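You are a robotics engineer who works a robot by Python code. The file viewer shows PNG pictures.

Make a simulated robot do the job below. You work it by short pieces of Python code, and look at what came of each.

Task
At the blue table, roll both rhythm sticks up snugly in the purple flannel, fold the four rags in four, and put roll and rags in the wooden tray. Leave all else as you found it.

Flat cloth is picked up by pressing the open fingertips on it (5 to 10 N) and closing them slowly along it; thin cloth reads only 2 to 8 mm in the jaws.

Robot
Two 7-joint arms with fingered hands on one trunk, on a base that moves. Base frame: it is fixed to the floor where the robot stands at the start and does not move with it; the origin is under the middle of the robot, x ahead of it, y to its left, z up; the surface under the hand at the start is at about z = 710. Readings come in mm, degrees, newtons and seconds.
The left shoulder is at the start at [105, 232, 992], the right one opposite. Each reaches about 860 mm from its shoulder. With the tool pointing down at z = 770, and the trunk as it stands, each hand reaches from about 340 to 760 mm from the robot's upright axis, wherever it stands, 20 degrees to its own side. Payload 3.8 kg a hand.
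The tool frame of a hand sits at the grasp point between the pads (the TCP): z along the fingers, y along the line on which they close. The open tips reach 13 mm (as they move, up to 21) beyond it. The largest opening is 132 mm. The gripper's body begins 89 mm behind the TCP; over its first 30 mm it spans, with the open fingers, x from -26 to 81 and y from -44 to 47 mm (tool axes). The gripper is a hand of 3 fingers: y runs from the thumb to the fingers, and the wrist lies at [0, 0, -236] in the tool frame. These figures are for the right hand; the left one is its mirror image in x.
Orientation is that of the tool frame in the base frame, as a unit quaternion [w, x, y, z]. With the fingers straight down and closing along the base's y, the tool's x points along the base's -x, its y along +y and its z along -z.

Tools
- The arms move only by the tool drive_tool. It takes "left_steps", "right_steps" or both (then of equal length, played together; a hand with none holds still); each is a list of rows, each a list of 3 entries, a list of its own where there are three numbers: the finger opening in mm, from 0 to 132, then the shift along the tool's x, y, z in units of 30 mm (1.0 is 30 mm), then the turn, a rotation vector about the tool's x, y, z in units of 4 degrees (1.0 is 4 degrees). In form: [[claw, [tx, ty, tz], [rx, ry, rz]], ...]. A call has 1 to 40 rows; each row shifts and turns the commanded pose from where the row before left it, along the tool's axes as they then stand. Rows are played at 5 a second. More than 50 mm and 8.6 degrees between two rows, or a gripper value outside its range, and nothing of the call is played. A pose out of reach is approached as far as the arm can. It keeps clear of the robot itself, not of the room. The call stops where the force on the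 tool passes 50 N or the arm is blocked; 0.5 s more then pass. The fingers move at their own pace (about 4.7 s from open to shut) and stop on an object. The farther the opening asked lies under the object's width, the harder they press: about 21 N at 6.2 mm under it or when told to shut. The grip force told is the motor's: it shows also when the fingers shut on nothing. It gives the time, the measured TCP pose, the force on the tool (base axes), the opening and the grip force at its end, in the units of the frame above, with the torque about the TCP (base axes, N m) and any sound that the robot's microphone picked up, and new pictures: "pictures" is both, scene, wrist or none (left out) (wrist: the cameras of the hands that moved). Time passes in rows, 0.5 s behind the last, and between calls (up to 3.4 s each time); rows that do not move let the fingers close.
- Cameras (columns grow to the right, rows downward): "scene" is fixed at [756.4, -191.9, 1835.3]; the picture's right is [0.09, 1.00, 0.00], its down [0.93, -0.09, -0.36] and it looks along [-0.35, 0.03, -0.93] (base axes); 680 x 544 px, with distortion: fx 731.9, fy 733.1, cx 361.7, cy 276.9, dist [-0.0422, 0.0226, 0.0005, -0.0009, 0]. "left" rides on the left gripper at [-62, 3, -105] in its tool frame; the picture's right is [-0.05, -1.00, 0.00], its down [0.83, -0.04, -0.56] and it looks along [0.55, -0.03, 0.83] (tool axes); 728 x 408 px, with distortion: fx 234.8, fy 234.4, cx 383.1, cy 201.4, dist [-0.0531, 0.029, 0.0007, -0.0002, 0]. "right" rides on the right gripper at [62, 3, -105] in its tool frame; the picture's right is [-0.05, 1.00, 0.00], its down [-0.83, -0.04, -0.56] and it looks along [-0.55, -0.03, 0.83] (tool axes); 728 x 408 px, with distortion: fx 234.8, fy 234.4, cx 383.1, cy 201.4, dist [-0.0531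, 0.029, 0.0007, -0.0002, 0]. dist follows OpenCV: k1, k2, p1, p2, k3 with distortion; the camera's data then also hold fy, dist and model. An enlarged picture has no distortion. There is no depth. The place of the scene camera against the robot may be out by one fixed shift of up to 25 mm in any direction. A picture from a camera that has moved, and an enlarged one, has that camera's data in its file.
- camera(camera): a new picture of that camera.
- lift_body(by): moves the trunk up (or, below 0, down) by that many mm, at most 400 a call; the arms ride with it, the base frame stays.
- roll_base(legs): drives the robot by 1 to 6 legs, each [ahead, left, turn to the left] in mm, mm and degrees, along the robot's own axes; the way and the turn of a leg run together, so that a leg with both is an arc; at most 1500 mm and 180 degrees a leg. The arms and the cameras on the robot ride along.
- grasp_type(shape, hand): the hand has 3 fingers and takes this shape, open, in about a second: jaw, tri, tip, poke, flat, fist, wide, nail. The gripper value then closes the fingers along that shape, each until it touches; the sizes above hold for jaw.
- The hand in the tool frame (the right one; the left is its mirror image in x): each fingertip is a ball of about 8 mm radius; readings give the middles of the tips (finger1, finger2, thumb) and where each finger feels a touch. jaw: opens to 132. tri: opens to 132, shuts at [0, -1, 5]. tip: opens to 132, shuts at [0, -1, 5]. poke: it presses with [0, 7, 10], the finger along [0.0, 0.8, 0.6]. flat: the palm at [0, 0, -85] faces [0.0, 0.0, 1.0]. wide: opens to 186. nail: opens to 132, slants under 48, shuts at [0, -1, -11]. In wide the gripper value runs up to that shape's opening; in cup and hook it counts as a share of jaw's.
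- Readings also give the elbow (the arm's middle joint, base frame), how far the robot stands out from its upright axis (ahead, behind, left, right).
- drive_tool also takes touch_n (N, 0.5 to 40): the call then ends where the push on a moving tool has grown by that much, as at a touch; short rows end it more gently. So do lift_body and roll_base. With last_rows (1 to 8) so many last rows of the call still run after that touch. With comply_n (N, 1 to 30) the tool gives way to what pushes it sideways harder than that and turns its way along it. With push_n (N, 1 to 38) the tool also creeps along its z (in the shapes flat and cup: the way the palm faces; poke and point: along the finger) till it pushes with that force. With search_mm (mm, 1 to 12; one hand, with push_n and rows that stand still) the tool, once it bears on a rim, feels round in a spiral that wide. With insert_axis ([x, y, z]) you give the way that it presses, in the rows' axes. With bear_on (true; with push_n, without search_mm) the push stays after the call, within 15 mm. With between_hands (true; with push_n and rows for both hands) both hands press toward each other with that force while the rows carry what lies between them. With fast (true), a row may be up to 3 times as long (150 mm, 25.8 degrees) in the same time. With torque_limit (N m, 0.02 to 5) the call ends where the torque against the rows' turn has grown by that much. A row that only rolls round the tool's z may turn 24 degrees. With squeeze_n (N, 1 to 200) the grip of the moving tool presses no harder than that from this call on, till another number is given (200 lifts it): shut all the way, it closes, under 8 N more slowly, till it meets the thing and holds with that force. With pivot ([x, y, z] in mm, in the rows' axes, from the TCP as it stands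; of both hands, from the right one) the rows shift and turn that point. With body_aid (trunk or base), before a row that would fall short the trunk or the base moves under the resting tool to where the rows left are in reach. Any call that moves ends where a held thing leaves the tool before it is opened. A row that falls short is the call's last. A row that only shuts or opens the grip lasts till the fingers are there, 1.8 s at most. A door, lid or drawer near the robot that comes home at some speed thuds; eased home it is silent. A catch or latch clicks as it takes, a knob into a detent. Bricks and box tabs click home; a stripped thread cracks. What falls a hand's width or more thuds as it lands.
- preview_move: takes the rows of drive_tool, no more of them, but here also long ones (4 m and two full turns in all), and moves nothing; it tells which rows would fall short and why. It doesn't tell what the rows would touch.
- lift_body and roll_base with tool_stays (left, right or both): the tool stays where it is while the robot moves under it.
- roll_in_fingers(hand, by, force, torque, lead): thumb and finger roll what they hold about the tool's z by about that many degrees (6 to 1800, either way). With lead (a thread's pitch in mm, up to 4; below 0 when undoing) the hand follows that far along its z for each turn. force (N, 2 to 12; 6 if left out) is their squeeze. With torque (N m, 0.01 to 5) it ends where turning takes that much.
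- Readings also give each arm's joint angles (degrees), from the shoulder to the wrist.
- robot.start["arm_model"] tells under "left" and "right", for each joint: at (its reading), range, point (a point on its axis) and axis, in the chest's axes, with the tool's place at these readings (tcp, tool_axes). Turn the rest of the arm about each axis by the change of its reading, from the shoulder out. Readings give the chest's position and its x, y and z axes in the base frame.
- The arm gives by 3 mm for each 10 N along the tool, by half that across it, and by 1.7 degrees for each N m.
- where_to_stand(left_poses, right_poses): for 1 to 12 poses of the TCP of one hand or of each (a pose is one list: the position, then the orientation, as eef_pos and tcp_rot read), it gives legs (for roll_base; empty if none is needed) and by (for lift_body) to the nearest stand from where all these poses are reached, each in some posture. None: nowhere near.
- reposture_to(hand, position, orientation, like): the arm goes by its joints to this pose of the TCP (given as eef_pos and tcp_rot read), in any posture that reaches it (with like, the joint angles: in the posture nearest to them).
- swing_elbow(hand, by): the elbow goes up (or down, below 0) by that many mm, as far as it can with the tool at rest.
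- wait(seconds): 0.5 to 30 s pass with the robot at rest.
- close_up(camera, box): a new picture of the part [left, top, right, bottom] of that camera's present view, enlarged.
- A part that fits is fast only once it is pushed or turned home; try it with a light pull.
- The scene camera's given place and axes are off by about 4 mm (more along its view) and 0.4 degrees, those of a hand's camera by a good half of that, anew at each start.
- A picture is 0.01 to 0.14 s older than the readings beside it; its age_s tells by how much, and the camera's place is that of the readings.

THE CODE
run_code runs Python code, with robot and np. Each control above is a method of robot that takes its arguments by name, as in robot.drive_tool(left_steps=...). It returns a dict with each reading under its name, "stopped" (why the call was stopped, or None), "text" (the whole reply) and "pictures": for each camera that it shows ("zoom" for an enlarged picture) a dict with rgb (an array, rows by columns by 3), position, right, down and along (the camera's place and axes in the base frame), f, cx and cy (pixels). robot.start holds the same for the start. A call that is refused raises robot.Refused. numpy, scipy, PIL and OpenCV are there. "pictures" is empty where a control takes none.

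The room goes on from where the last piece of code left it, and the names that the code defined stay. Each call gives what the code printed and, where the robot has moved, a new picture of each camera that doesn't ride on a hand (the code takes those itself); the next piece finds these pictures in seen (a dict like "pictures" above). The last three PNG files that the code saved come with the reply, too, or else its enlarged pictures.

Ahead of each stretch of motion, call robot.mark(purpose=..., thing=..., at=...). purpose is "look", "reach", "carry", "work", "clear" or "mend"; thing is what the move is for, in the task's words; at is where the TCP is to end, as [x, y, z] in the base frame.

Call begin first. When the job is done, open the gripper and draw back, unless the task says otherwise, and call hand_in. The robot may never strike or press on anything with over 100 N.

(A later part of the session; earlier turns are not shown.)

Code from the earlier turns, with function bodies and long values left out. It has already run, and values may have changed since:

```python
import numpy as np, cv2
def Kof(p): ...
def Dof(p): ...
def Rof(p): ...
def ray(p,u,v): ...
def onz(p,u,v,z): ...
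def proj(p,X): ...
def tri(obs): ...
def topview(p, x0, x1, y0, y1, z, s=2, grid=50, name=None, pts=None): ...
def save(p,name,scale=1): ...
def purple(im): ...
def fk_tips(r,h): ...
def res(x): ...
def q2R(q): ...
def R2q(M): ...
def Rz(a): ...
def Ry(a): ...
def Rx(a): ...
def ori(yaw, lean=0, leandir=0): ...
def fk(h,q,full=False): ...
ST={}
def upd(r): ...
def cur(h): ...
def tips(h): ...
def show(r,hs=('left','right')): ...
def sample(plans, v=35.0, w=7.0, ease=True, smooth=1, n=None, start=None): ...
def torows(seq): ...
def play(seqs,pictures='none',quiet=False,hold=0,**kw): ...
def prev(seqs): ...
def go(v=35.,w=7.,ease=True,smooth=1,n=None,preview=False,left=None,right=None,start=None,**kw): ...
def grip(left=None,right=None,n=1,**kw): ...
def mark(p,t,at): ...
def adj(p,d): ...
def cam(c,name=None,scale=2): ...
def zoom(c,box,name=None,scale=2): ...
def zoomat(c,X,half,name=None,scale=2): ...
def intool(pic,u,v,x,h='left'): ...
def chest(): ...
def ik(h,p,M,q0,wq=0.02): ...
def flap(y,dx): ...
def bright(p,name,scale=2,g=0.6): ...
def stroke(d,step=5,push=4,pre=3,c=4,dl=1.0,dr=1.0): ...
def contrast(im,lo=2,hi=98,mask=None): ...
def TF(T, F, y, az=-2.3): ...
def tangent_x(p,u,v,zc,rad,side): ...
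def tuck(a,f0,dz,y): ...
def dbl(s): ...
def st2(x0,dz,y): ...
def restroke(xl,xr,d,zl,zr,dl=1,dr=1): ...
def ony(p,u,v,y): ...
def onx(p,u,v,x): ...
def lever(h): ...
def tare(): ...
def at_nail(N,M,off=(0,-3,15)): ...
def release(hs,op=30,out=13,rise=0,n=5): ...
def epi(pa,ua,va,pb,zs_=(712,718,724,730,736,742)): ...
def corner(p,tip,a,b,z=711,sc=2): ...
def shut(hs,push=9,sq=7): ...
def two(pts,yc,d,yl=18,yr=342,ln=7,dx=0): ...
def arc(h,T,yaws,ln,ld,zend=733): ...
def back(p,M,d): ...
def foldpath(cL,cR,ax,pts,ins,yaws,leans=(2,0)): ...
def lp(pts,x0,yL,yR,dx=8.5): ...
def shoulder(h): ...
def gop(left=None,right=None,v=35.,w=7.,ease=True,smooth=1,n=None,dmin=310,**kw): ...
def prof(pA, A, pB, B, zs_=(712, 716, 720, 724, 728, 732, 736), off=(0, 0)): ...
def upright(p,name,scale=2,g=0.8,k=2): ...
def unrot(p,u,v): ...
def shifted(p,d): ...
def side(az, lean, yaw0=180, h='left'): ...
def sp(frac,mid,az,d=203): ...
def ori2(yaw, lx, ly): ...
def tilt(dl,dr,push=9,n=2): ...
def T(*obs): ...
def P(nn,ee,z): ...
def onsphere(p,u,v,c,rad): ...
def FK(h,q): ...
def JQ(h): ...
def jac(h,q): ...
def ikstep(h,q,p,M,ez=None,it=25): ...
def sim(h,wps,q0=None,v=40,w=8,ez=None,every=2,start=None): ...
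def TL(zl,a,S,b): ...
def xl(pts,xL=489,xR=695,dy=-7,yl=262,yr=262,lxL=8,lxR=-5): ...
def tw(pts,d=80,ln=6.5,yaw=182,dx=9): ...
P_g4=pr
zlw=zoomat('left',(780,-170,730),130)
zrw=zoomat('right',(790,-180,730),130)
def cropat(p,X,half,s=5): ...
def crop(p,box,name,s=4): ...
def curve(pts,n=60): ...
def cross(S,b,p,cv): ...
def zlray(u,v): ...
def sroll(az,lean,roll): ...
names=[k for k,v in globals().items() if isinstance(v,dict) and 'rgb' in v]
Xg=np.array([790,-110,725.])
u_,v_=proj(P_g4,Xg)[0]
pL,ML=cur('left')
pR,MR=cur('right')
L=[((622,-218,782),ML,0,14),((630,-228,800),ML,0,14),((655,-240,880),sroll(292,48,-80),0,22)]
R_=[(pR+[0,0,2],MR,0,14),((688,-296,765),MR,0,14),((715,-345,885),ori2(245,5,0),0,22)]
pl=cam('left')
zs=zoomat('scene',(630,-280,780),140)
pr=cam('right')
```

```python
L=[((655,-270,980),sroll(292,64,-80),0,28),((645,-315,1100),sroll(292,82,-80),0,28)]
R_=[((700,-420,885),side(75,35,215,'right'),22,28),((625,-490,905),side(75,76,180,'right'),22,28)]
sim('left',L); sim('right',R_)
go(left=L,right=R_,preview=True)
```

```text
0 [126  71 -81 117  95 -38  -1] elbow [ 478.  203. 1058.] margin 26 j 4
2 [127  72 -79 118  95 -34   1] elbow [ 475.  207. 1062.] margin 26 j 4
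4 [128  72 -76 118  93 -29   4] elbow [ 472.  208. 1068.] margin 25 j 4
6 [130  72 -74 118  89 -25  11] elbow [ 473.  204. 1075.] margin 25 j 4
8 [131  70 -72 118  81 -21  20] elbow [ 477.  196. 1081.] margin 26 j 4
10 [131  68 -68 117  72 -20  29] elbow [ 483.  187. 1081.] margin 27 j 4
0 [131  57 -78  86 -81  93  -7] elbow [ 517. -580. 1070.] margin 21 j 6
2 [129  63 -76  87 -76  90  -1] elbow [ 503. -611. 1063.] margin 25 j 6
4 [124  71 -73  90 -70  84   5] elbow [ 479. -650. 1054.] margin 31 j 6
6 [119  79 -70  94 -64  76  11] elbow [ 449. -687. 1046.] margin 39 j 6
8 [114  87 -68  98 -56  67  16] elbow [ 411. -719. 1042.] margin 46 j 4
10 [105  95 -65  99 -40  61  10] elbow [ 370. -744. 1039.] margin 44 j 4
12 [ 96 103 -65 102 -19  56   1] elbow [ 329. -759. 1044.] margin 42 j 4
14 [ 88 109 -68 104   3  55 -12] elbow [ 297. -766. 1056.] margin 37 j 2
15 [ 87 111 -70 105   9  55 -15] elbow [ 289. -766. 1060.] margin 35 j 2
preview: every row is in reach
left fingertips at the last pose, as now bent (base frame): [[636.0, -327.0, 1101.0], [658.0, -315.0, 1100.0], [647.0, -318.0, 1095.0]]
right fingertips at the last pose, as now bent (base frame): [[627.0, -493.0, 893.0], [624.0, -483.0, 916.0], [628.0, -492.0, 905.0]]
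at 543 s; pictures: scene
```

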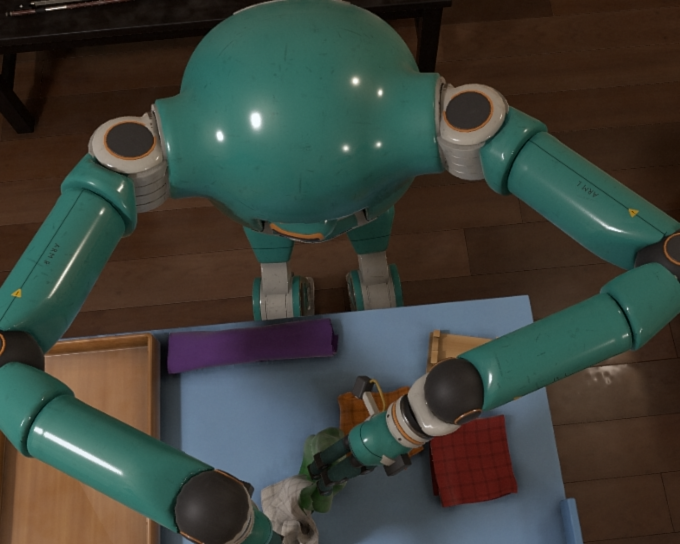

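```python
R_=[((700,-420,885),side(70,35,215,'right'),22,28),((620,-480,905),side(70,76,180,'right'),22,28)]
mark('reach','white rag',(620,-480,905))
r=gop(left=L,right=R_,squeeze_n=15)
pr=cam('right'); upright(pr,'r_now.png')
zs=zoomat('scene',(650,-360,900),150); bright(zs,'zs.png',2,0.65)
print(ST['left_elbow'],ST['right_elbow'])
```

```text
t 546.9 stopped: None
  left [ 645.5 -316.6 1099.3] yaw -118.8 z [ 0.37 -0.92 -0.15] F [0.3, -0.3, -0.8] gap 0.0 gf 15.1 q [131, 68, -68, 117, 72, -21, 29]
  right [ 619.9 -479.4  905.5] yaw 160.2 z [ 0.33  0.91 -0.24] F [-0.4, -0.9, 0.5] gap 22.7 gf 0.0 q [86, 115, -70, 112, 13, 48, -18]
  | left joints allow a turn about the tool's z of: [350.0, -210.0]
  | right joints allow a turn about the tool's z of: [190.0, -150.0]
  | stops so far: 2
  err left [ 0.5 -1.6 -0.7] 0.4
[483.9, 185.0, 1082.2] [273.0, -765.9, 1072.0]
at 548 s; pictures: scene, r_now.png, zs.png
```

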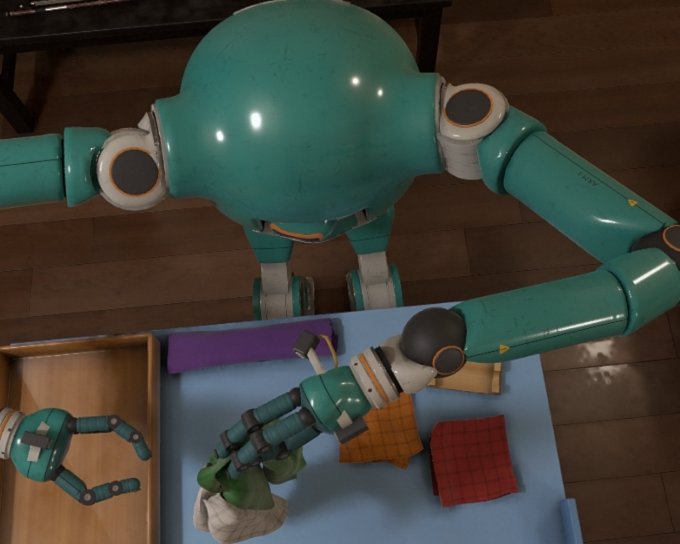

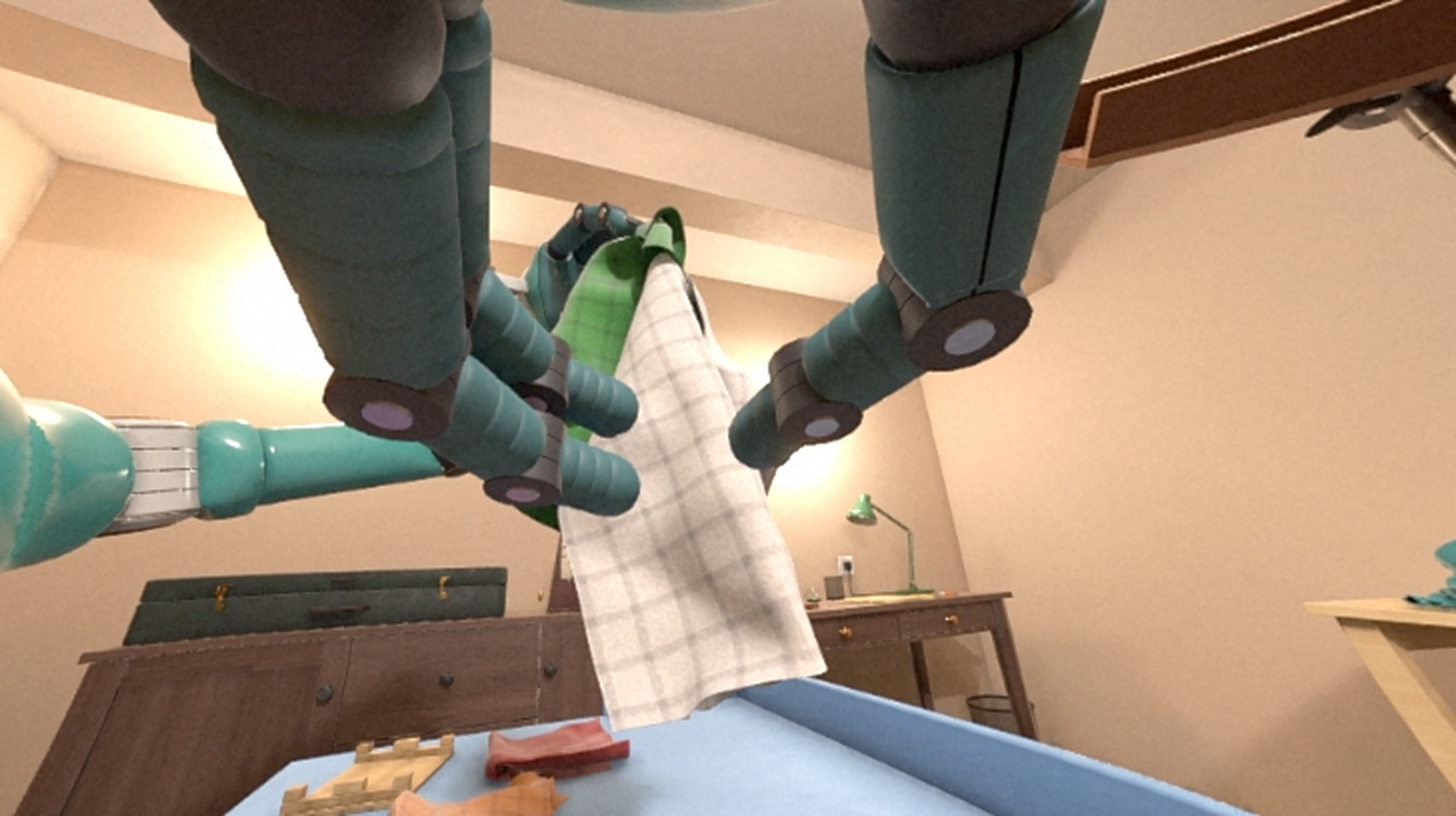

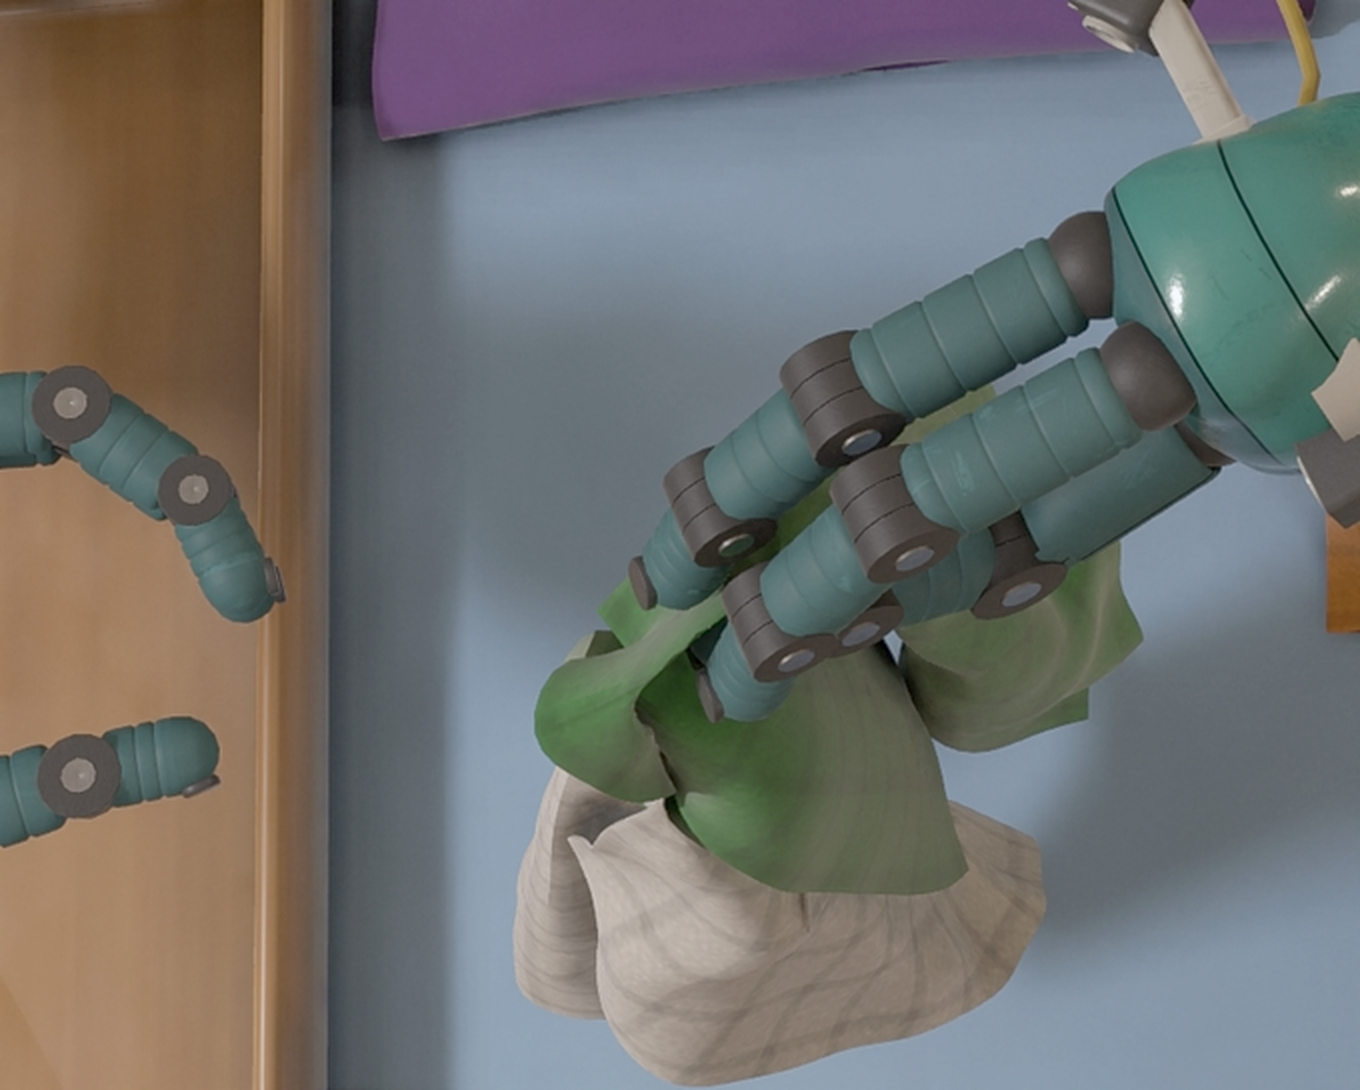

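```python
zr=zoomat('right',(680,-340,900),210); upright(zr,'zr.png',g=1.0)
zr2=zoomat('right',(690,-340,1000),90); upright(zr2,'zr2.png',g=1.0)
pl=cam('left'); bright(pl,'l_now.png',2,0.8)
```

```text
at 548 s; pictures: zr.png, zr2.png, l_now.png
```

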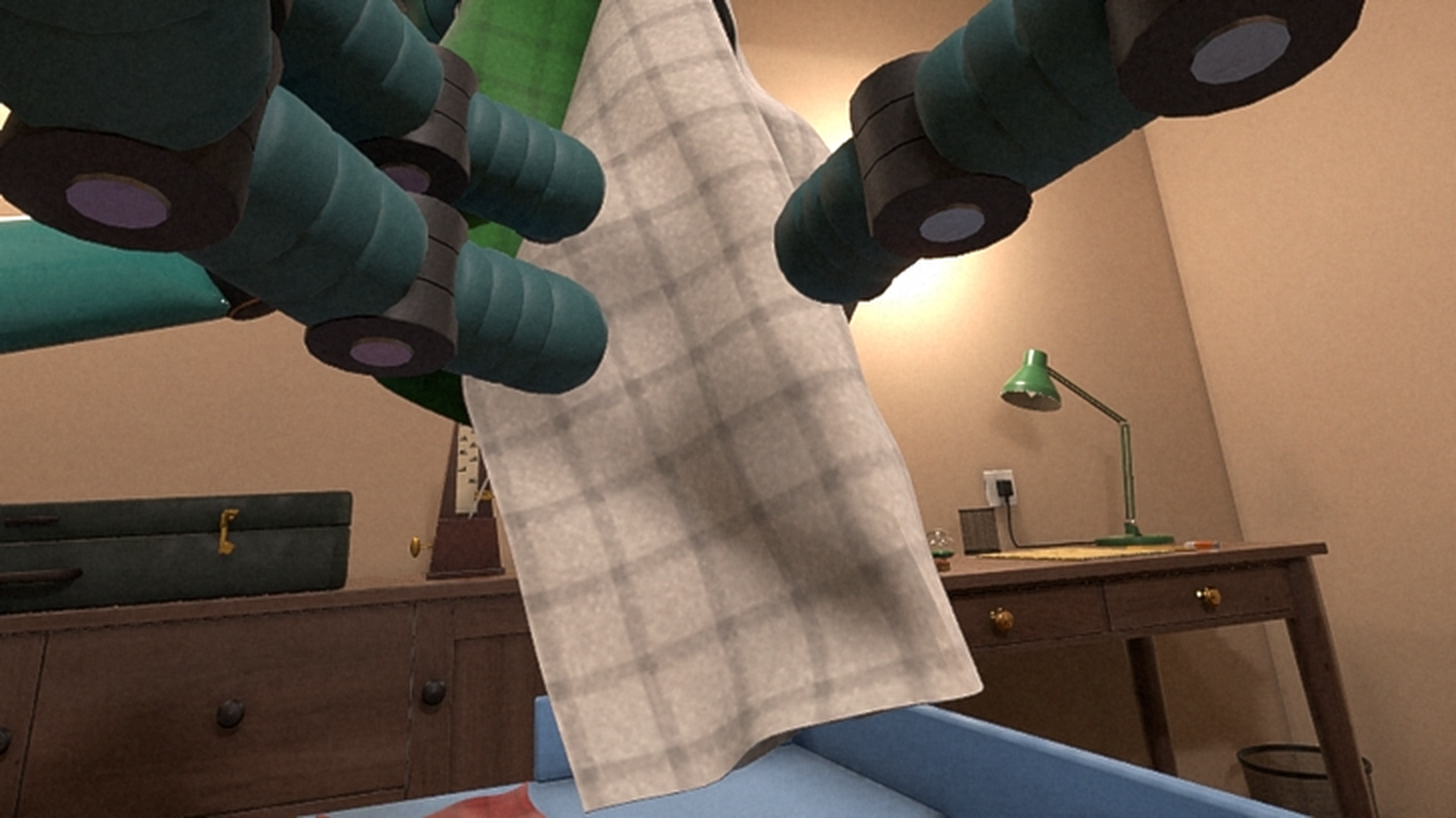

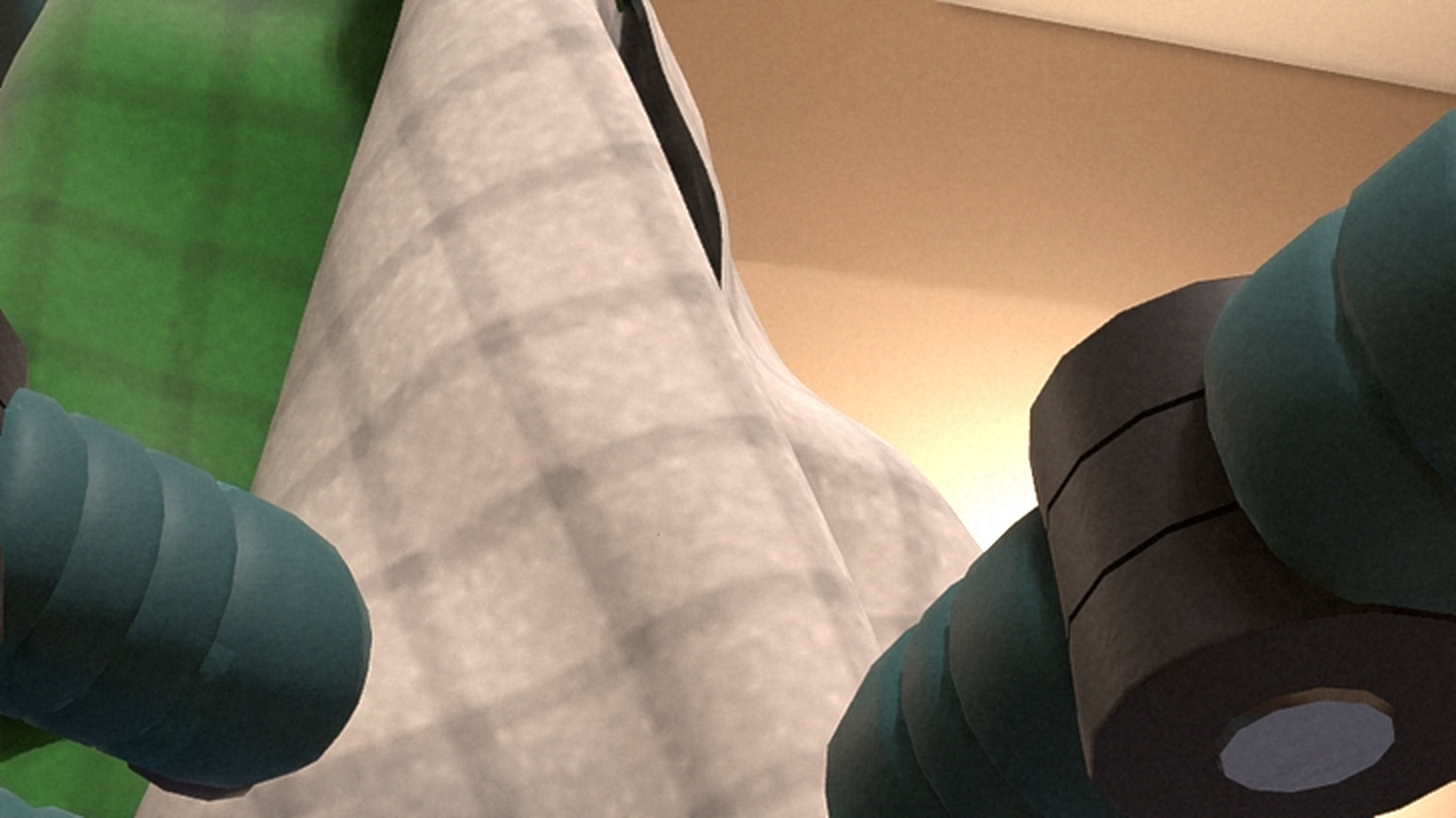

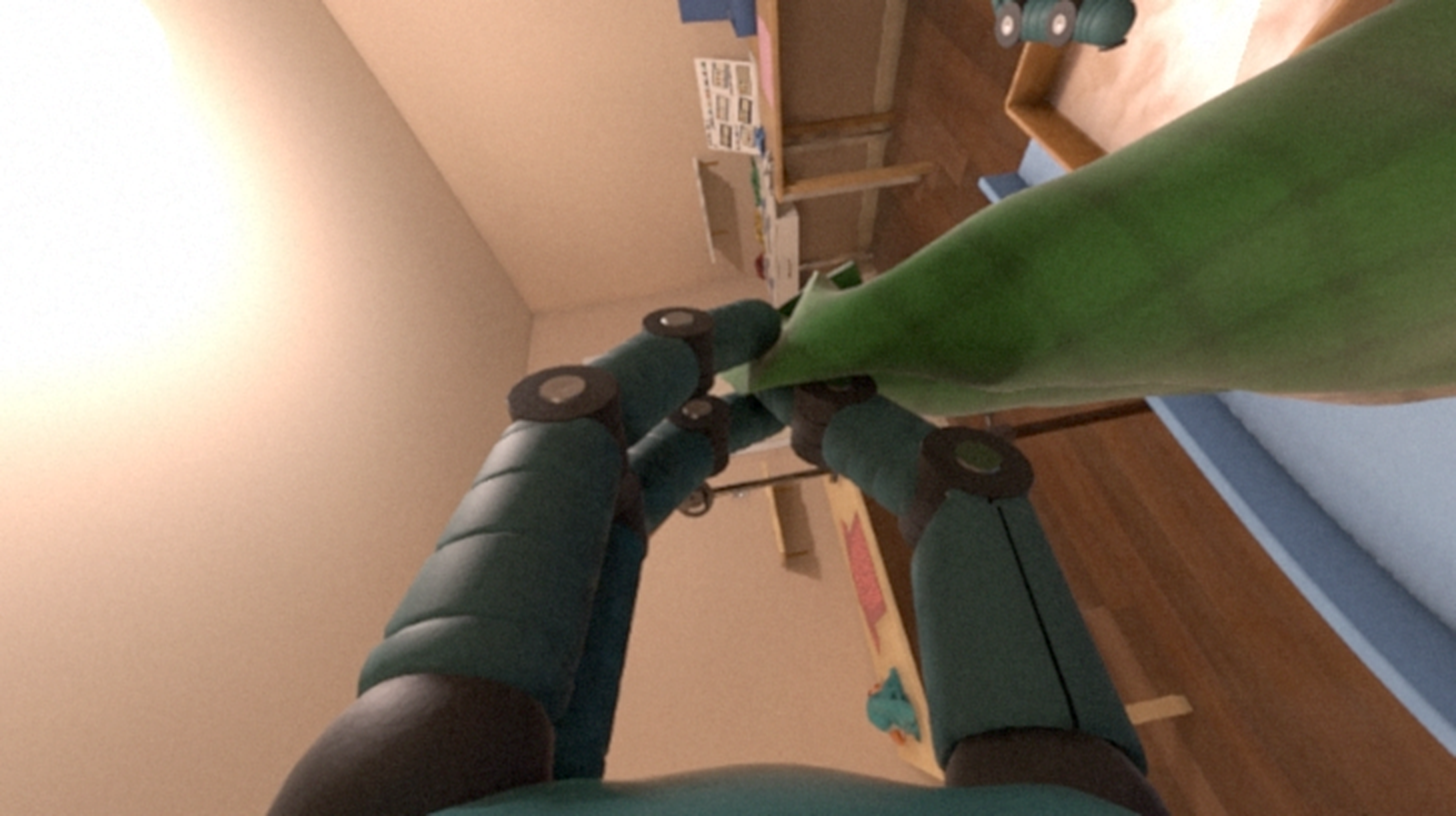

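```python
L=[((640,-305,1120),ori(320,58,305),0,28),((635,-295,1140),ori(15,42,320),0,28),((635,-290,1150),ori(62,36,330),0,28)]
R_=[((600,-465,890),side(60,74,180,'right'),22,28),((580,-445,870),side(55,72,180,'right'),22,28),((565,-425,855),side(52,70,180,'right'),22,28)]
sim('left',L); sim('right',R_)
go(left=L,right=R_,preview=True)
print([np.linalg.norm(np.array(p)-236*M_[:,2]-shoulder('right')).round() for p,M_,_,_ in R_])
```

```text
0 [131  68 -69 117  72 -21  29] elbow [ 484.  185. 1082.] margin 27 j 4
2 [136  67 -68 116  76 -32  38] elbow [ 482.  177. 1101.] margin 27 j 4
4 [143  64 -68 113  85 -45  46] elbow [ 480.  159. 1130.] margin 27 j 1
6 [149  61 -69 107  93 -56  55] elbow [ 477.  137. 1155.] margin 21 j 1
8 [153  58 -70 104  94 -63  70] elbow [ 473.  122. 1172.] margin 17 j 1
10 [157  56 -72 100  97 -69  83] elbow [ 468.  105. 1188.] margin 13 j 1
12 [160  52 -73  94 101 -75  95] elbow [ 464.   86. 1202.] margin 10 j 1
14 [162  50 -75  91 102 -79 109] elbow [ 460.   73. 1212.] margin 7 j 1
16 [164  49 -77  88 104 -81 123] elbow [ 455.   63. 1220.] margin 5 j 1
18 [166  47 -79  84 105 -84 136] elbow [ 450.   52. 1227.] margin 3 j 1
19 [167  46 -79  83 106 -84 140] elbow [ 449.   49. 1229.] margin 3 j 1
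0 [ 86 115 -70 112  13  48 -18] elbow [ 273. -766. 1072.] margin 31 j 4
2 [ 87 122 -75 127  25  31 -29] elbow [ 240. -762. 1092.] margin 16 j 4
4 [ 95 123 -85 140  41  15 -47] elbow [ 227. -764. 1088.] margin 3 j 4
5 [102 123 -93 144  50  10 -58] elbow [ 226. -767. 1079.] margin 0 j 4
preview: every row is in reach
left fingertips at the last pose, as now bent (base frame): [[650.0, -292.0, 1151.0], [628.0, -287.0, 1139.0], [635.0, -294.0, 1147.0]]
right fingertips at the last pose, as now bent (base frame): [[551.0, -413.0, 842.0], [556.0, -407.0, 864.0], [584.0, -435.0, 853.0]]
[np.float64(359.0), np.float64(313.0), np.float64(281.0)]
at 548 s; pictures: scene
```

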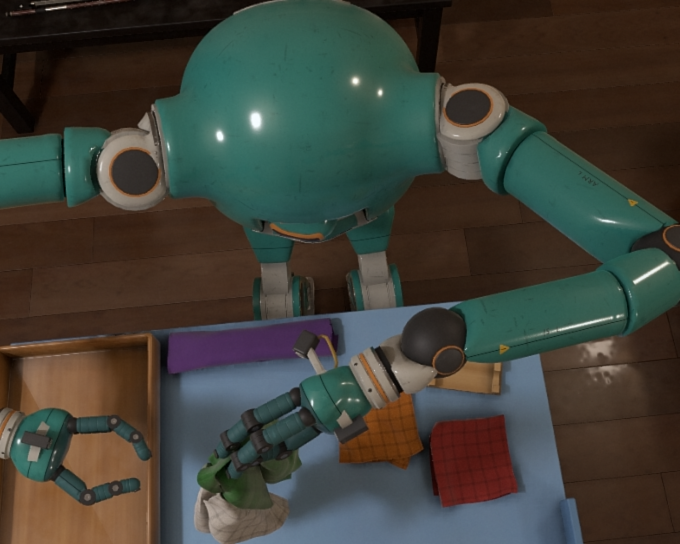

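```python
L=[((665,-312,1115),ori(320,62,308),0,28),((685,-308,1130),ori(15,52,320),0,28),((700,-305,1140),ori(62,48,328),0,28)]
sim('left',L,every=4)
mark('work','white rag',(700,-305,1140))
r=gop(left=L,w=6)
pr=cam('right'); upright(pr,'r_now.png',g=1.0)
zs=zoomat('scene',(670,-340,900),150); bright(zs,'zs.png',2,0.65)
print(ST['left_elbow'],ST['right_elbow'])
```

```text
0 [131  68 -69 117  72 -21  29] elbow [ 484.  185. 1082.] margin 27 j 4
4 [141  62 -68 111  79 -46  50] elbow [ 487.  151. 1124.] margin 28 j 1
8 [148  57 -69 103  84 -60  76] elbow [ 488.  116. 1153.] margin 21 j 1
12 [152  52 -70  94  88 -69 102] elbow [ 487.   86. 1171.] margin 17 j 1
16 [155  48 -72  89  88 -74 131] elbow [ 485.   66. 1182.] margin 15 j 1
18 [156  47 -72  86  89 -76 141] elbow [ 484.   57. 1185.] margin 14 j 1
t 553.7 stopped: None
  left [ 700.4 -304.9 1139.5] yaw 60.6 z [ 0.63 -0.4  -0.67] F [-0.2, -0.8, -0.3] gap 0.0 gf 15.3 q [154, 46, -69, 86, 87, -78, 141]
  | left joints allow a turn about the tool's z of: [310.0, -30.0]
  | stops so far: 2
[489.9, 55.2, 1177.0] [272.9, -766.1, 1071.2]
at 554 s; pictures: scene, r_now.png, zs.png
```

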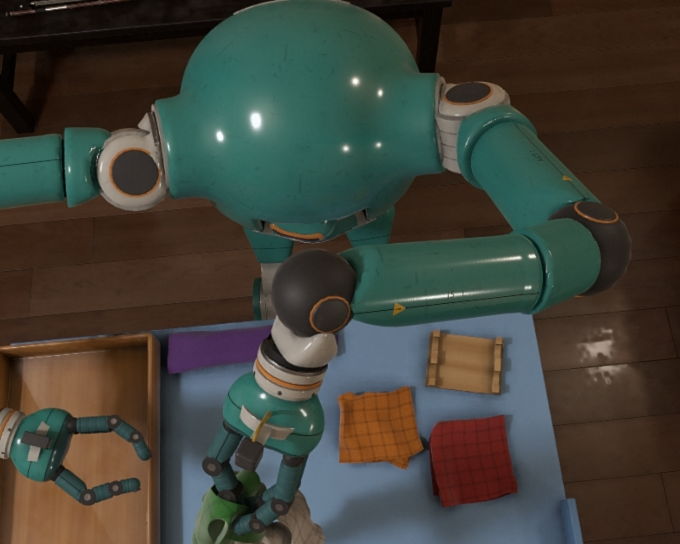

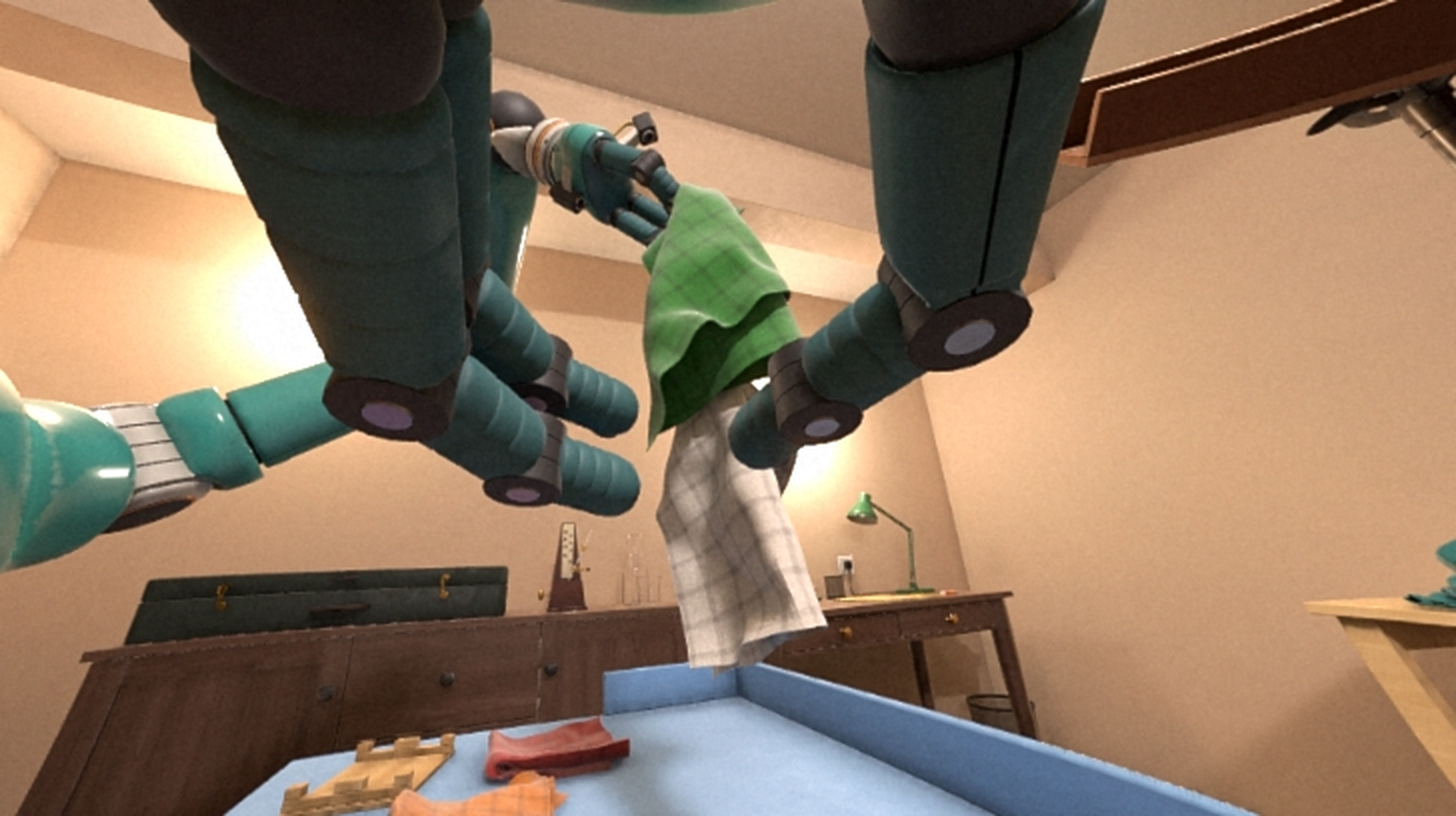

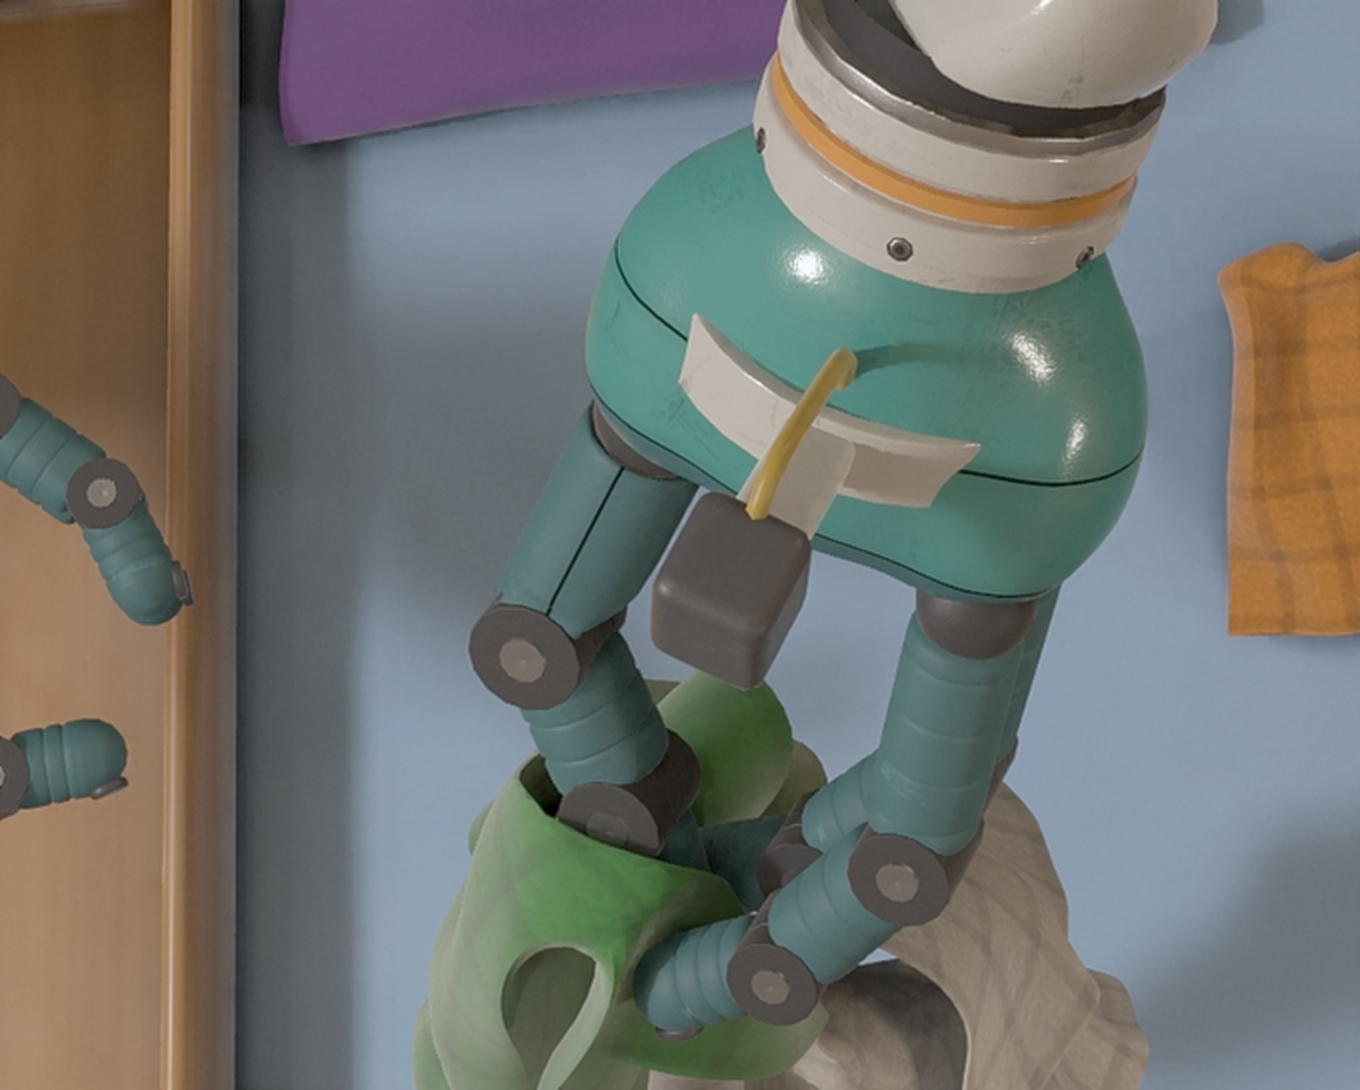

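```python
zr=zoomat('right',(715,-290,850),170); upright(zr,'zr.png',g=1.0)
zr2=zoomat('right',(715,-290,800),80); upright(zr2,'zr2.png',g=1.0)
pl=cam('left'); bright(pl,'l_now.png',2,0.8)
```

```text
at 554 s; pictures: zr.png, zr2.png, l_now.png
```

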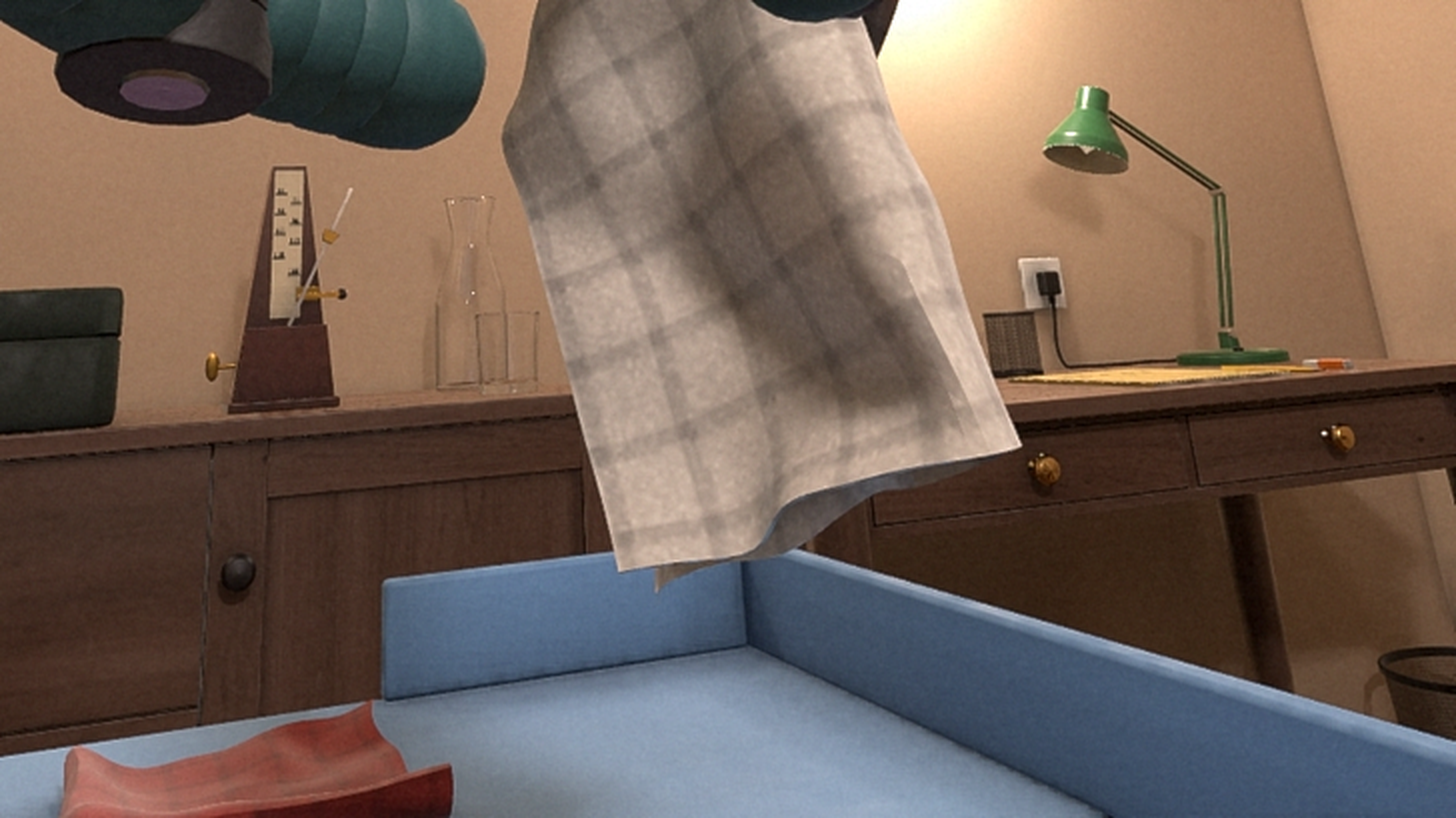

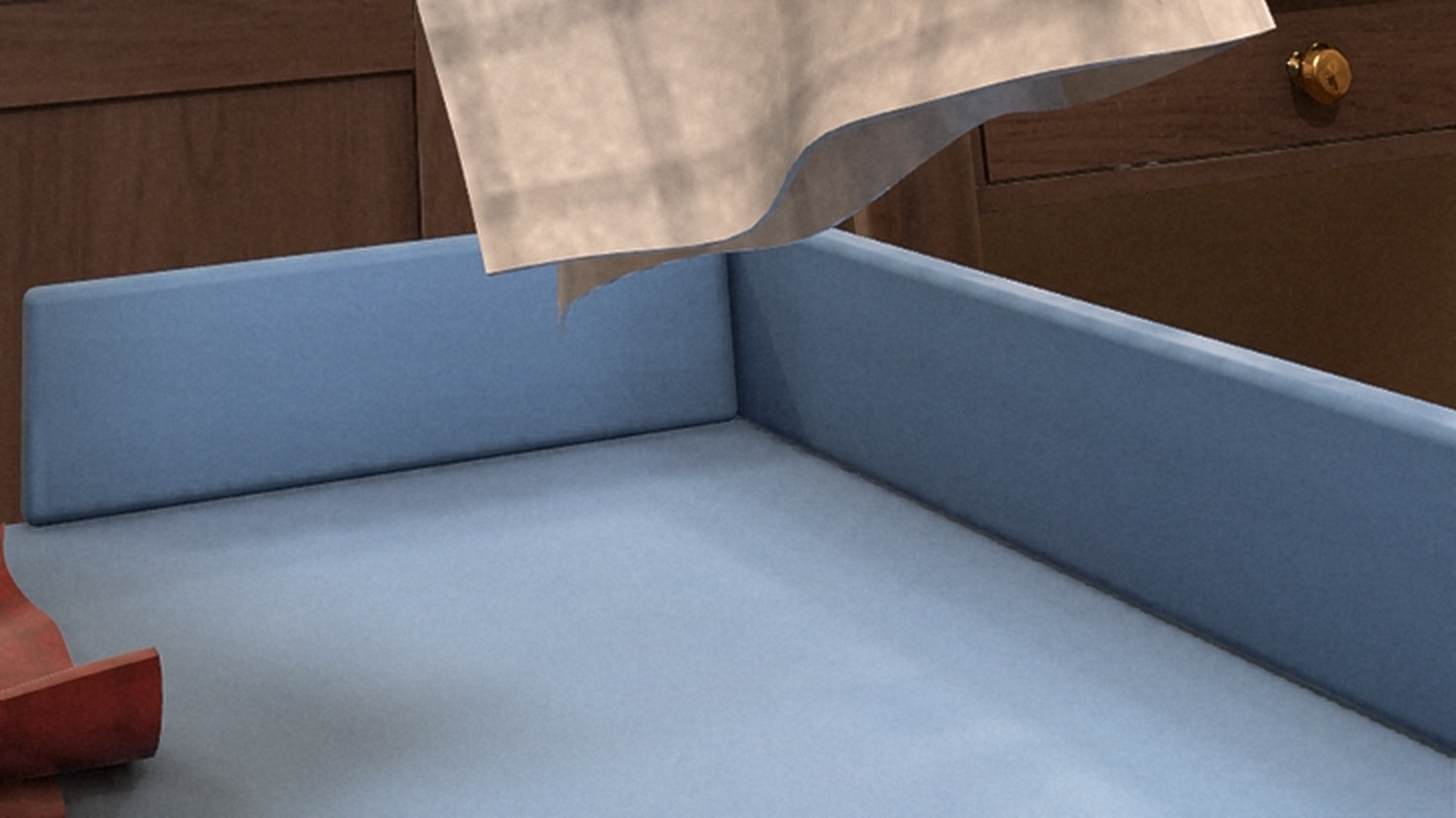

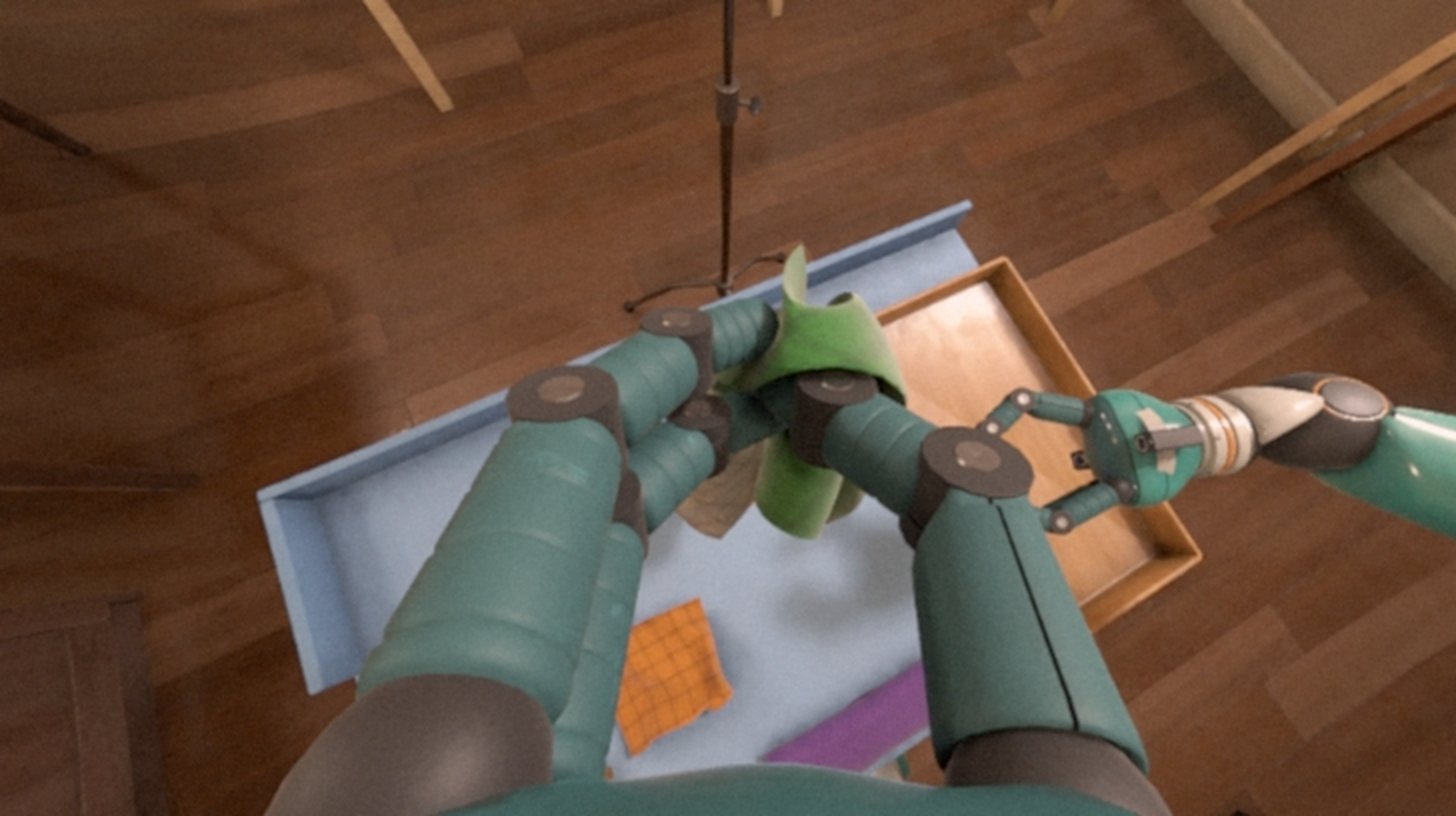

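```python
L=[((708,-312,1145),ori(25,64,345),0,28),((715,-320,1152),sroll(2,80,-80),0,28)]
R_=[((622,-455,880),side(66,74,180,'right'),22,28),((625,-420,850),side(62,72,180,'right'),22,28)]
sim('left',L,every=3); sim('right',R_,every=3)
print([np.linalg.norm(np.array(p)-236*M_[:,2]-shoulder('right')).round() for p,M_,_,_ in R_])
mark('reach','white rag',(625,-420,850))
r=gop(left=L,right=R_,w=5.5)
pr=cam('right'); upright(pr,'r_now.png',g=1.0)
zr=zoomat('right',(715,-290,850),150); upright(zr,'zr.png',g=1.0)
zs=zoomat('scene',(670,-340,900),150); bright(zs,'zs.png',2,0.65)
print(ST['left_elbow'],ST['right_elbow'])
```

```text
0 [154  46 -69  86  87 -78 141] elbow [ 490.   55. 1177.] margin 16 j 1
3 [157  45 -73  89  80 -79 132] elbow [ 484.   44. 1189.] margin 13 j 1
6 [159  44 -78  94  70 -79 121] elbow [ 477.   38. 1199.] margin 10 j 1
9 [164  40 -85  95  64 -82 109] elbow [ 467.   12. 1213.] margin 6 j 1
12 [168  34 -92  94  59 -86  97] elbow [ 454.  -19. 1225.] margin 2 j 1
14 [169  32 -96  94  56 -87  91] elbow [ 448.  -33. 1230.] margin 0 j 1
0 [ 86 115 -70 112  13  48 -18] elbow [ 273. -766. 1071.] margin 31 j 4
3 [ 85 112 -72 123  17  27 -23] elbow [ 287. -767. 1060.] margin 20 j 4
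4 [ 85 110 -72 125  18  22 -25] elbow [ 295. -767. 1053.] margin 18 j 4
[np.float64(397.0), np.float64(371.0)]
t 558.6 stopped: None
  left [ 714.4 -319.6 1152.5] yaw -43.8 z [ 0.98  0.04 -0.17] F [-0.4, -0.1, -0.6] gap 0.0 gf 14.8 q [158, 32, -82, 94, 46, -97, 83]
  right [ 624.7 -420.8  850.7] yaw 152.0 z [ 0.45  0.84 -0.3 ] F [-0.4, -1.3, 0.4] gap 22.7 gf 0.0 q [84, 110, -71, 125, 20, 23, -26]
  | left joints allow a turn about the tool's z of: [260.0, -160.0]
  | right joints allow a turn about the tool's z of: [190.0, -140.0]
  | stops so far: 2
[486.0, -29.0, 1185.7] [294.2, -766.9, 1053.1]
at 559 s; pictures: scene, r_now.png, zr.png, zs.png
```

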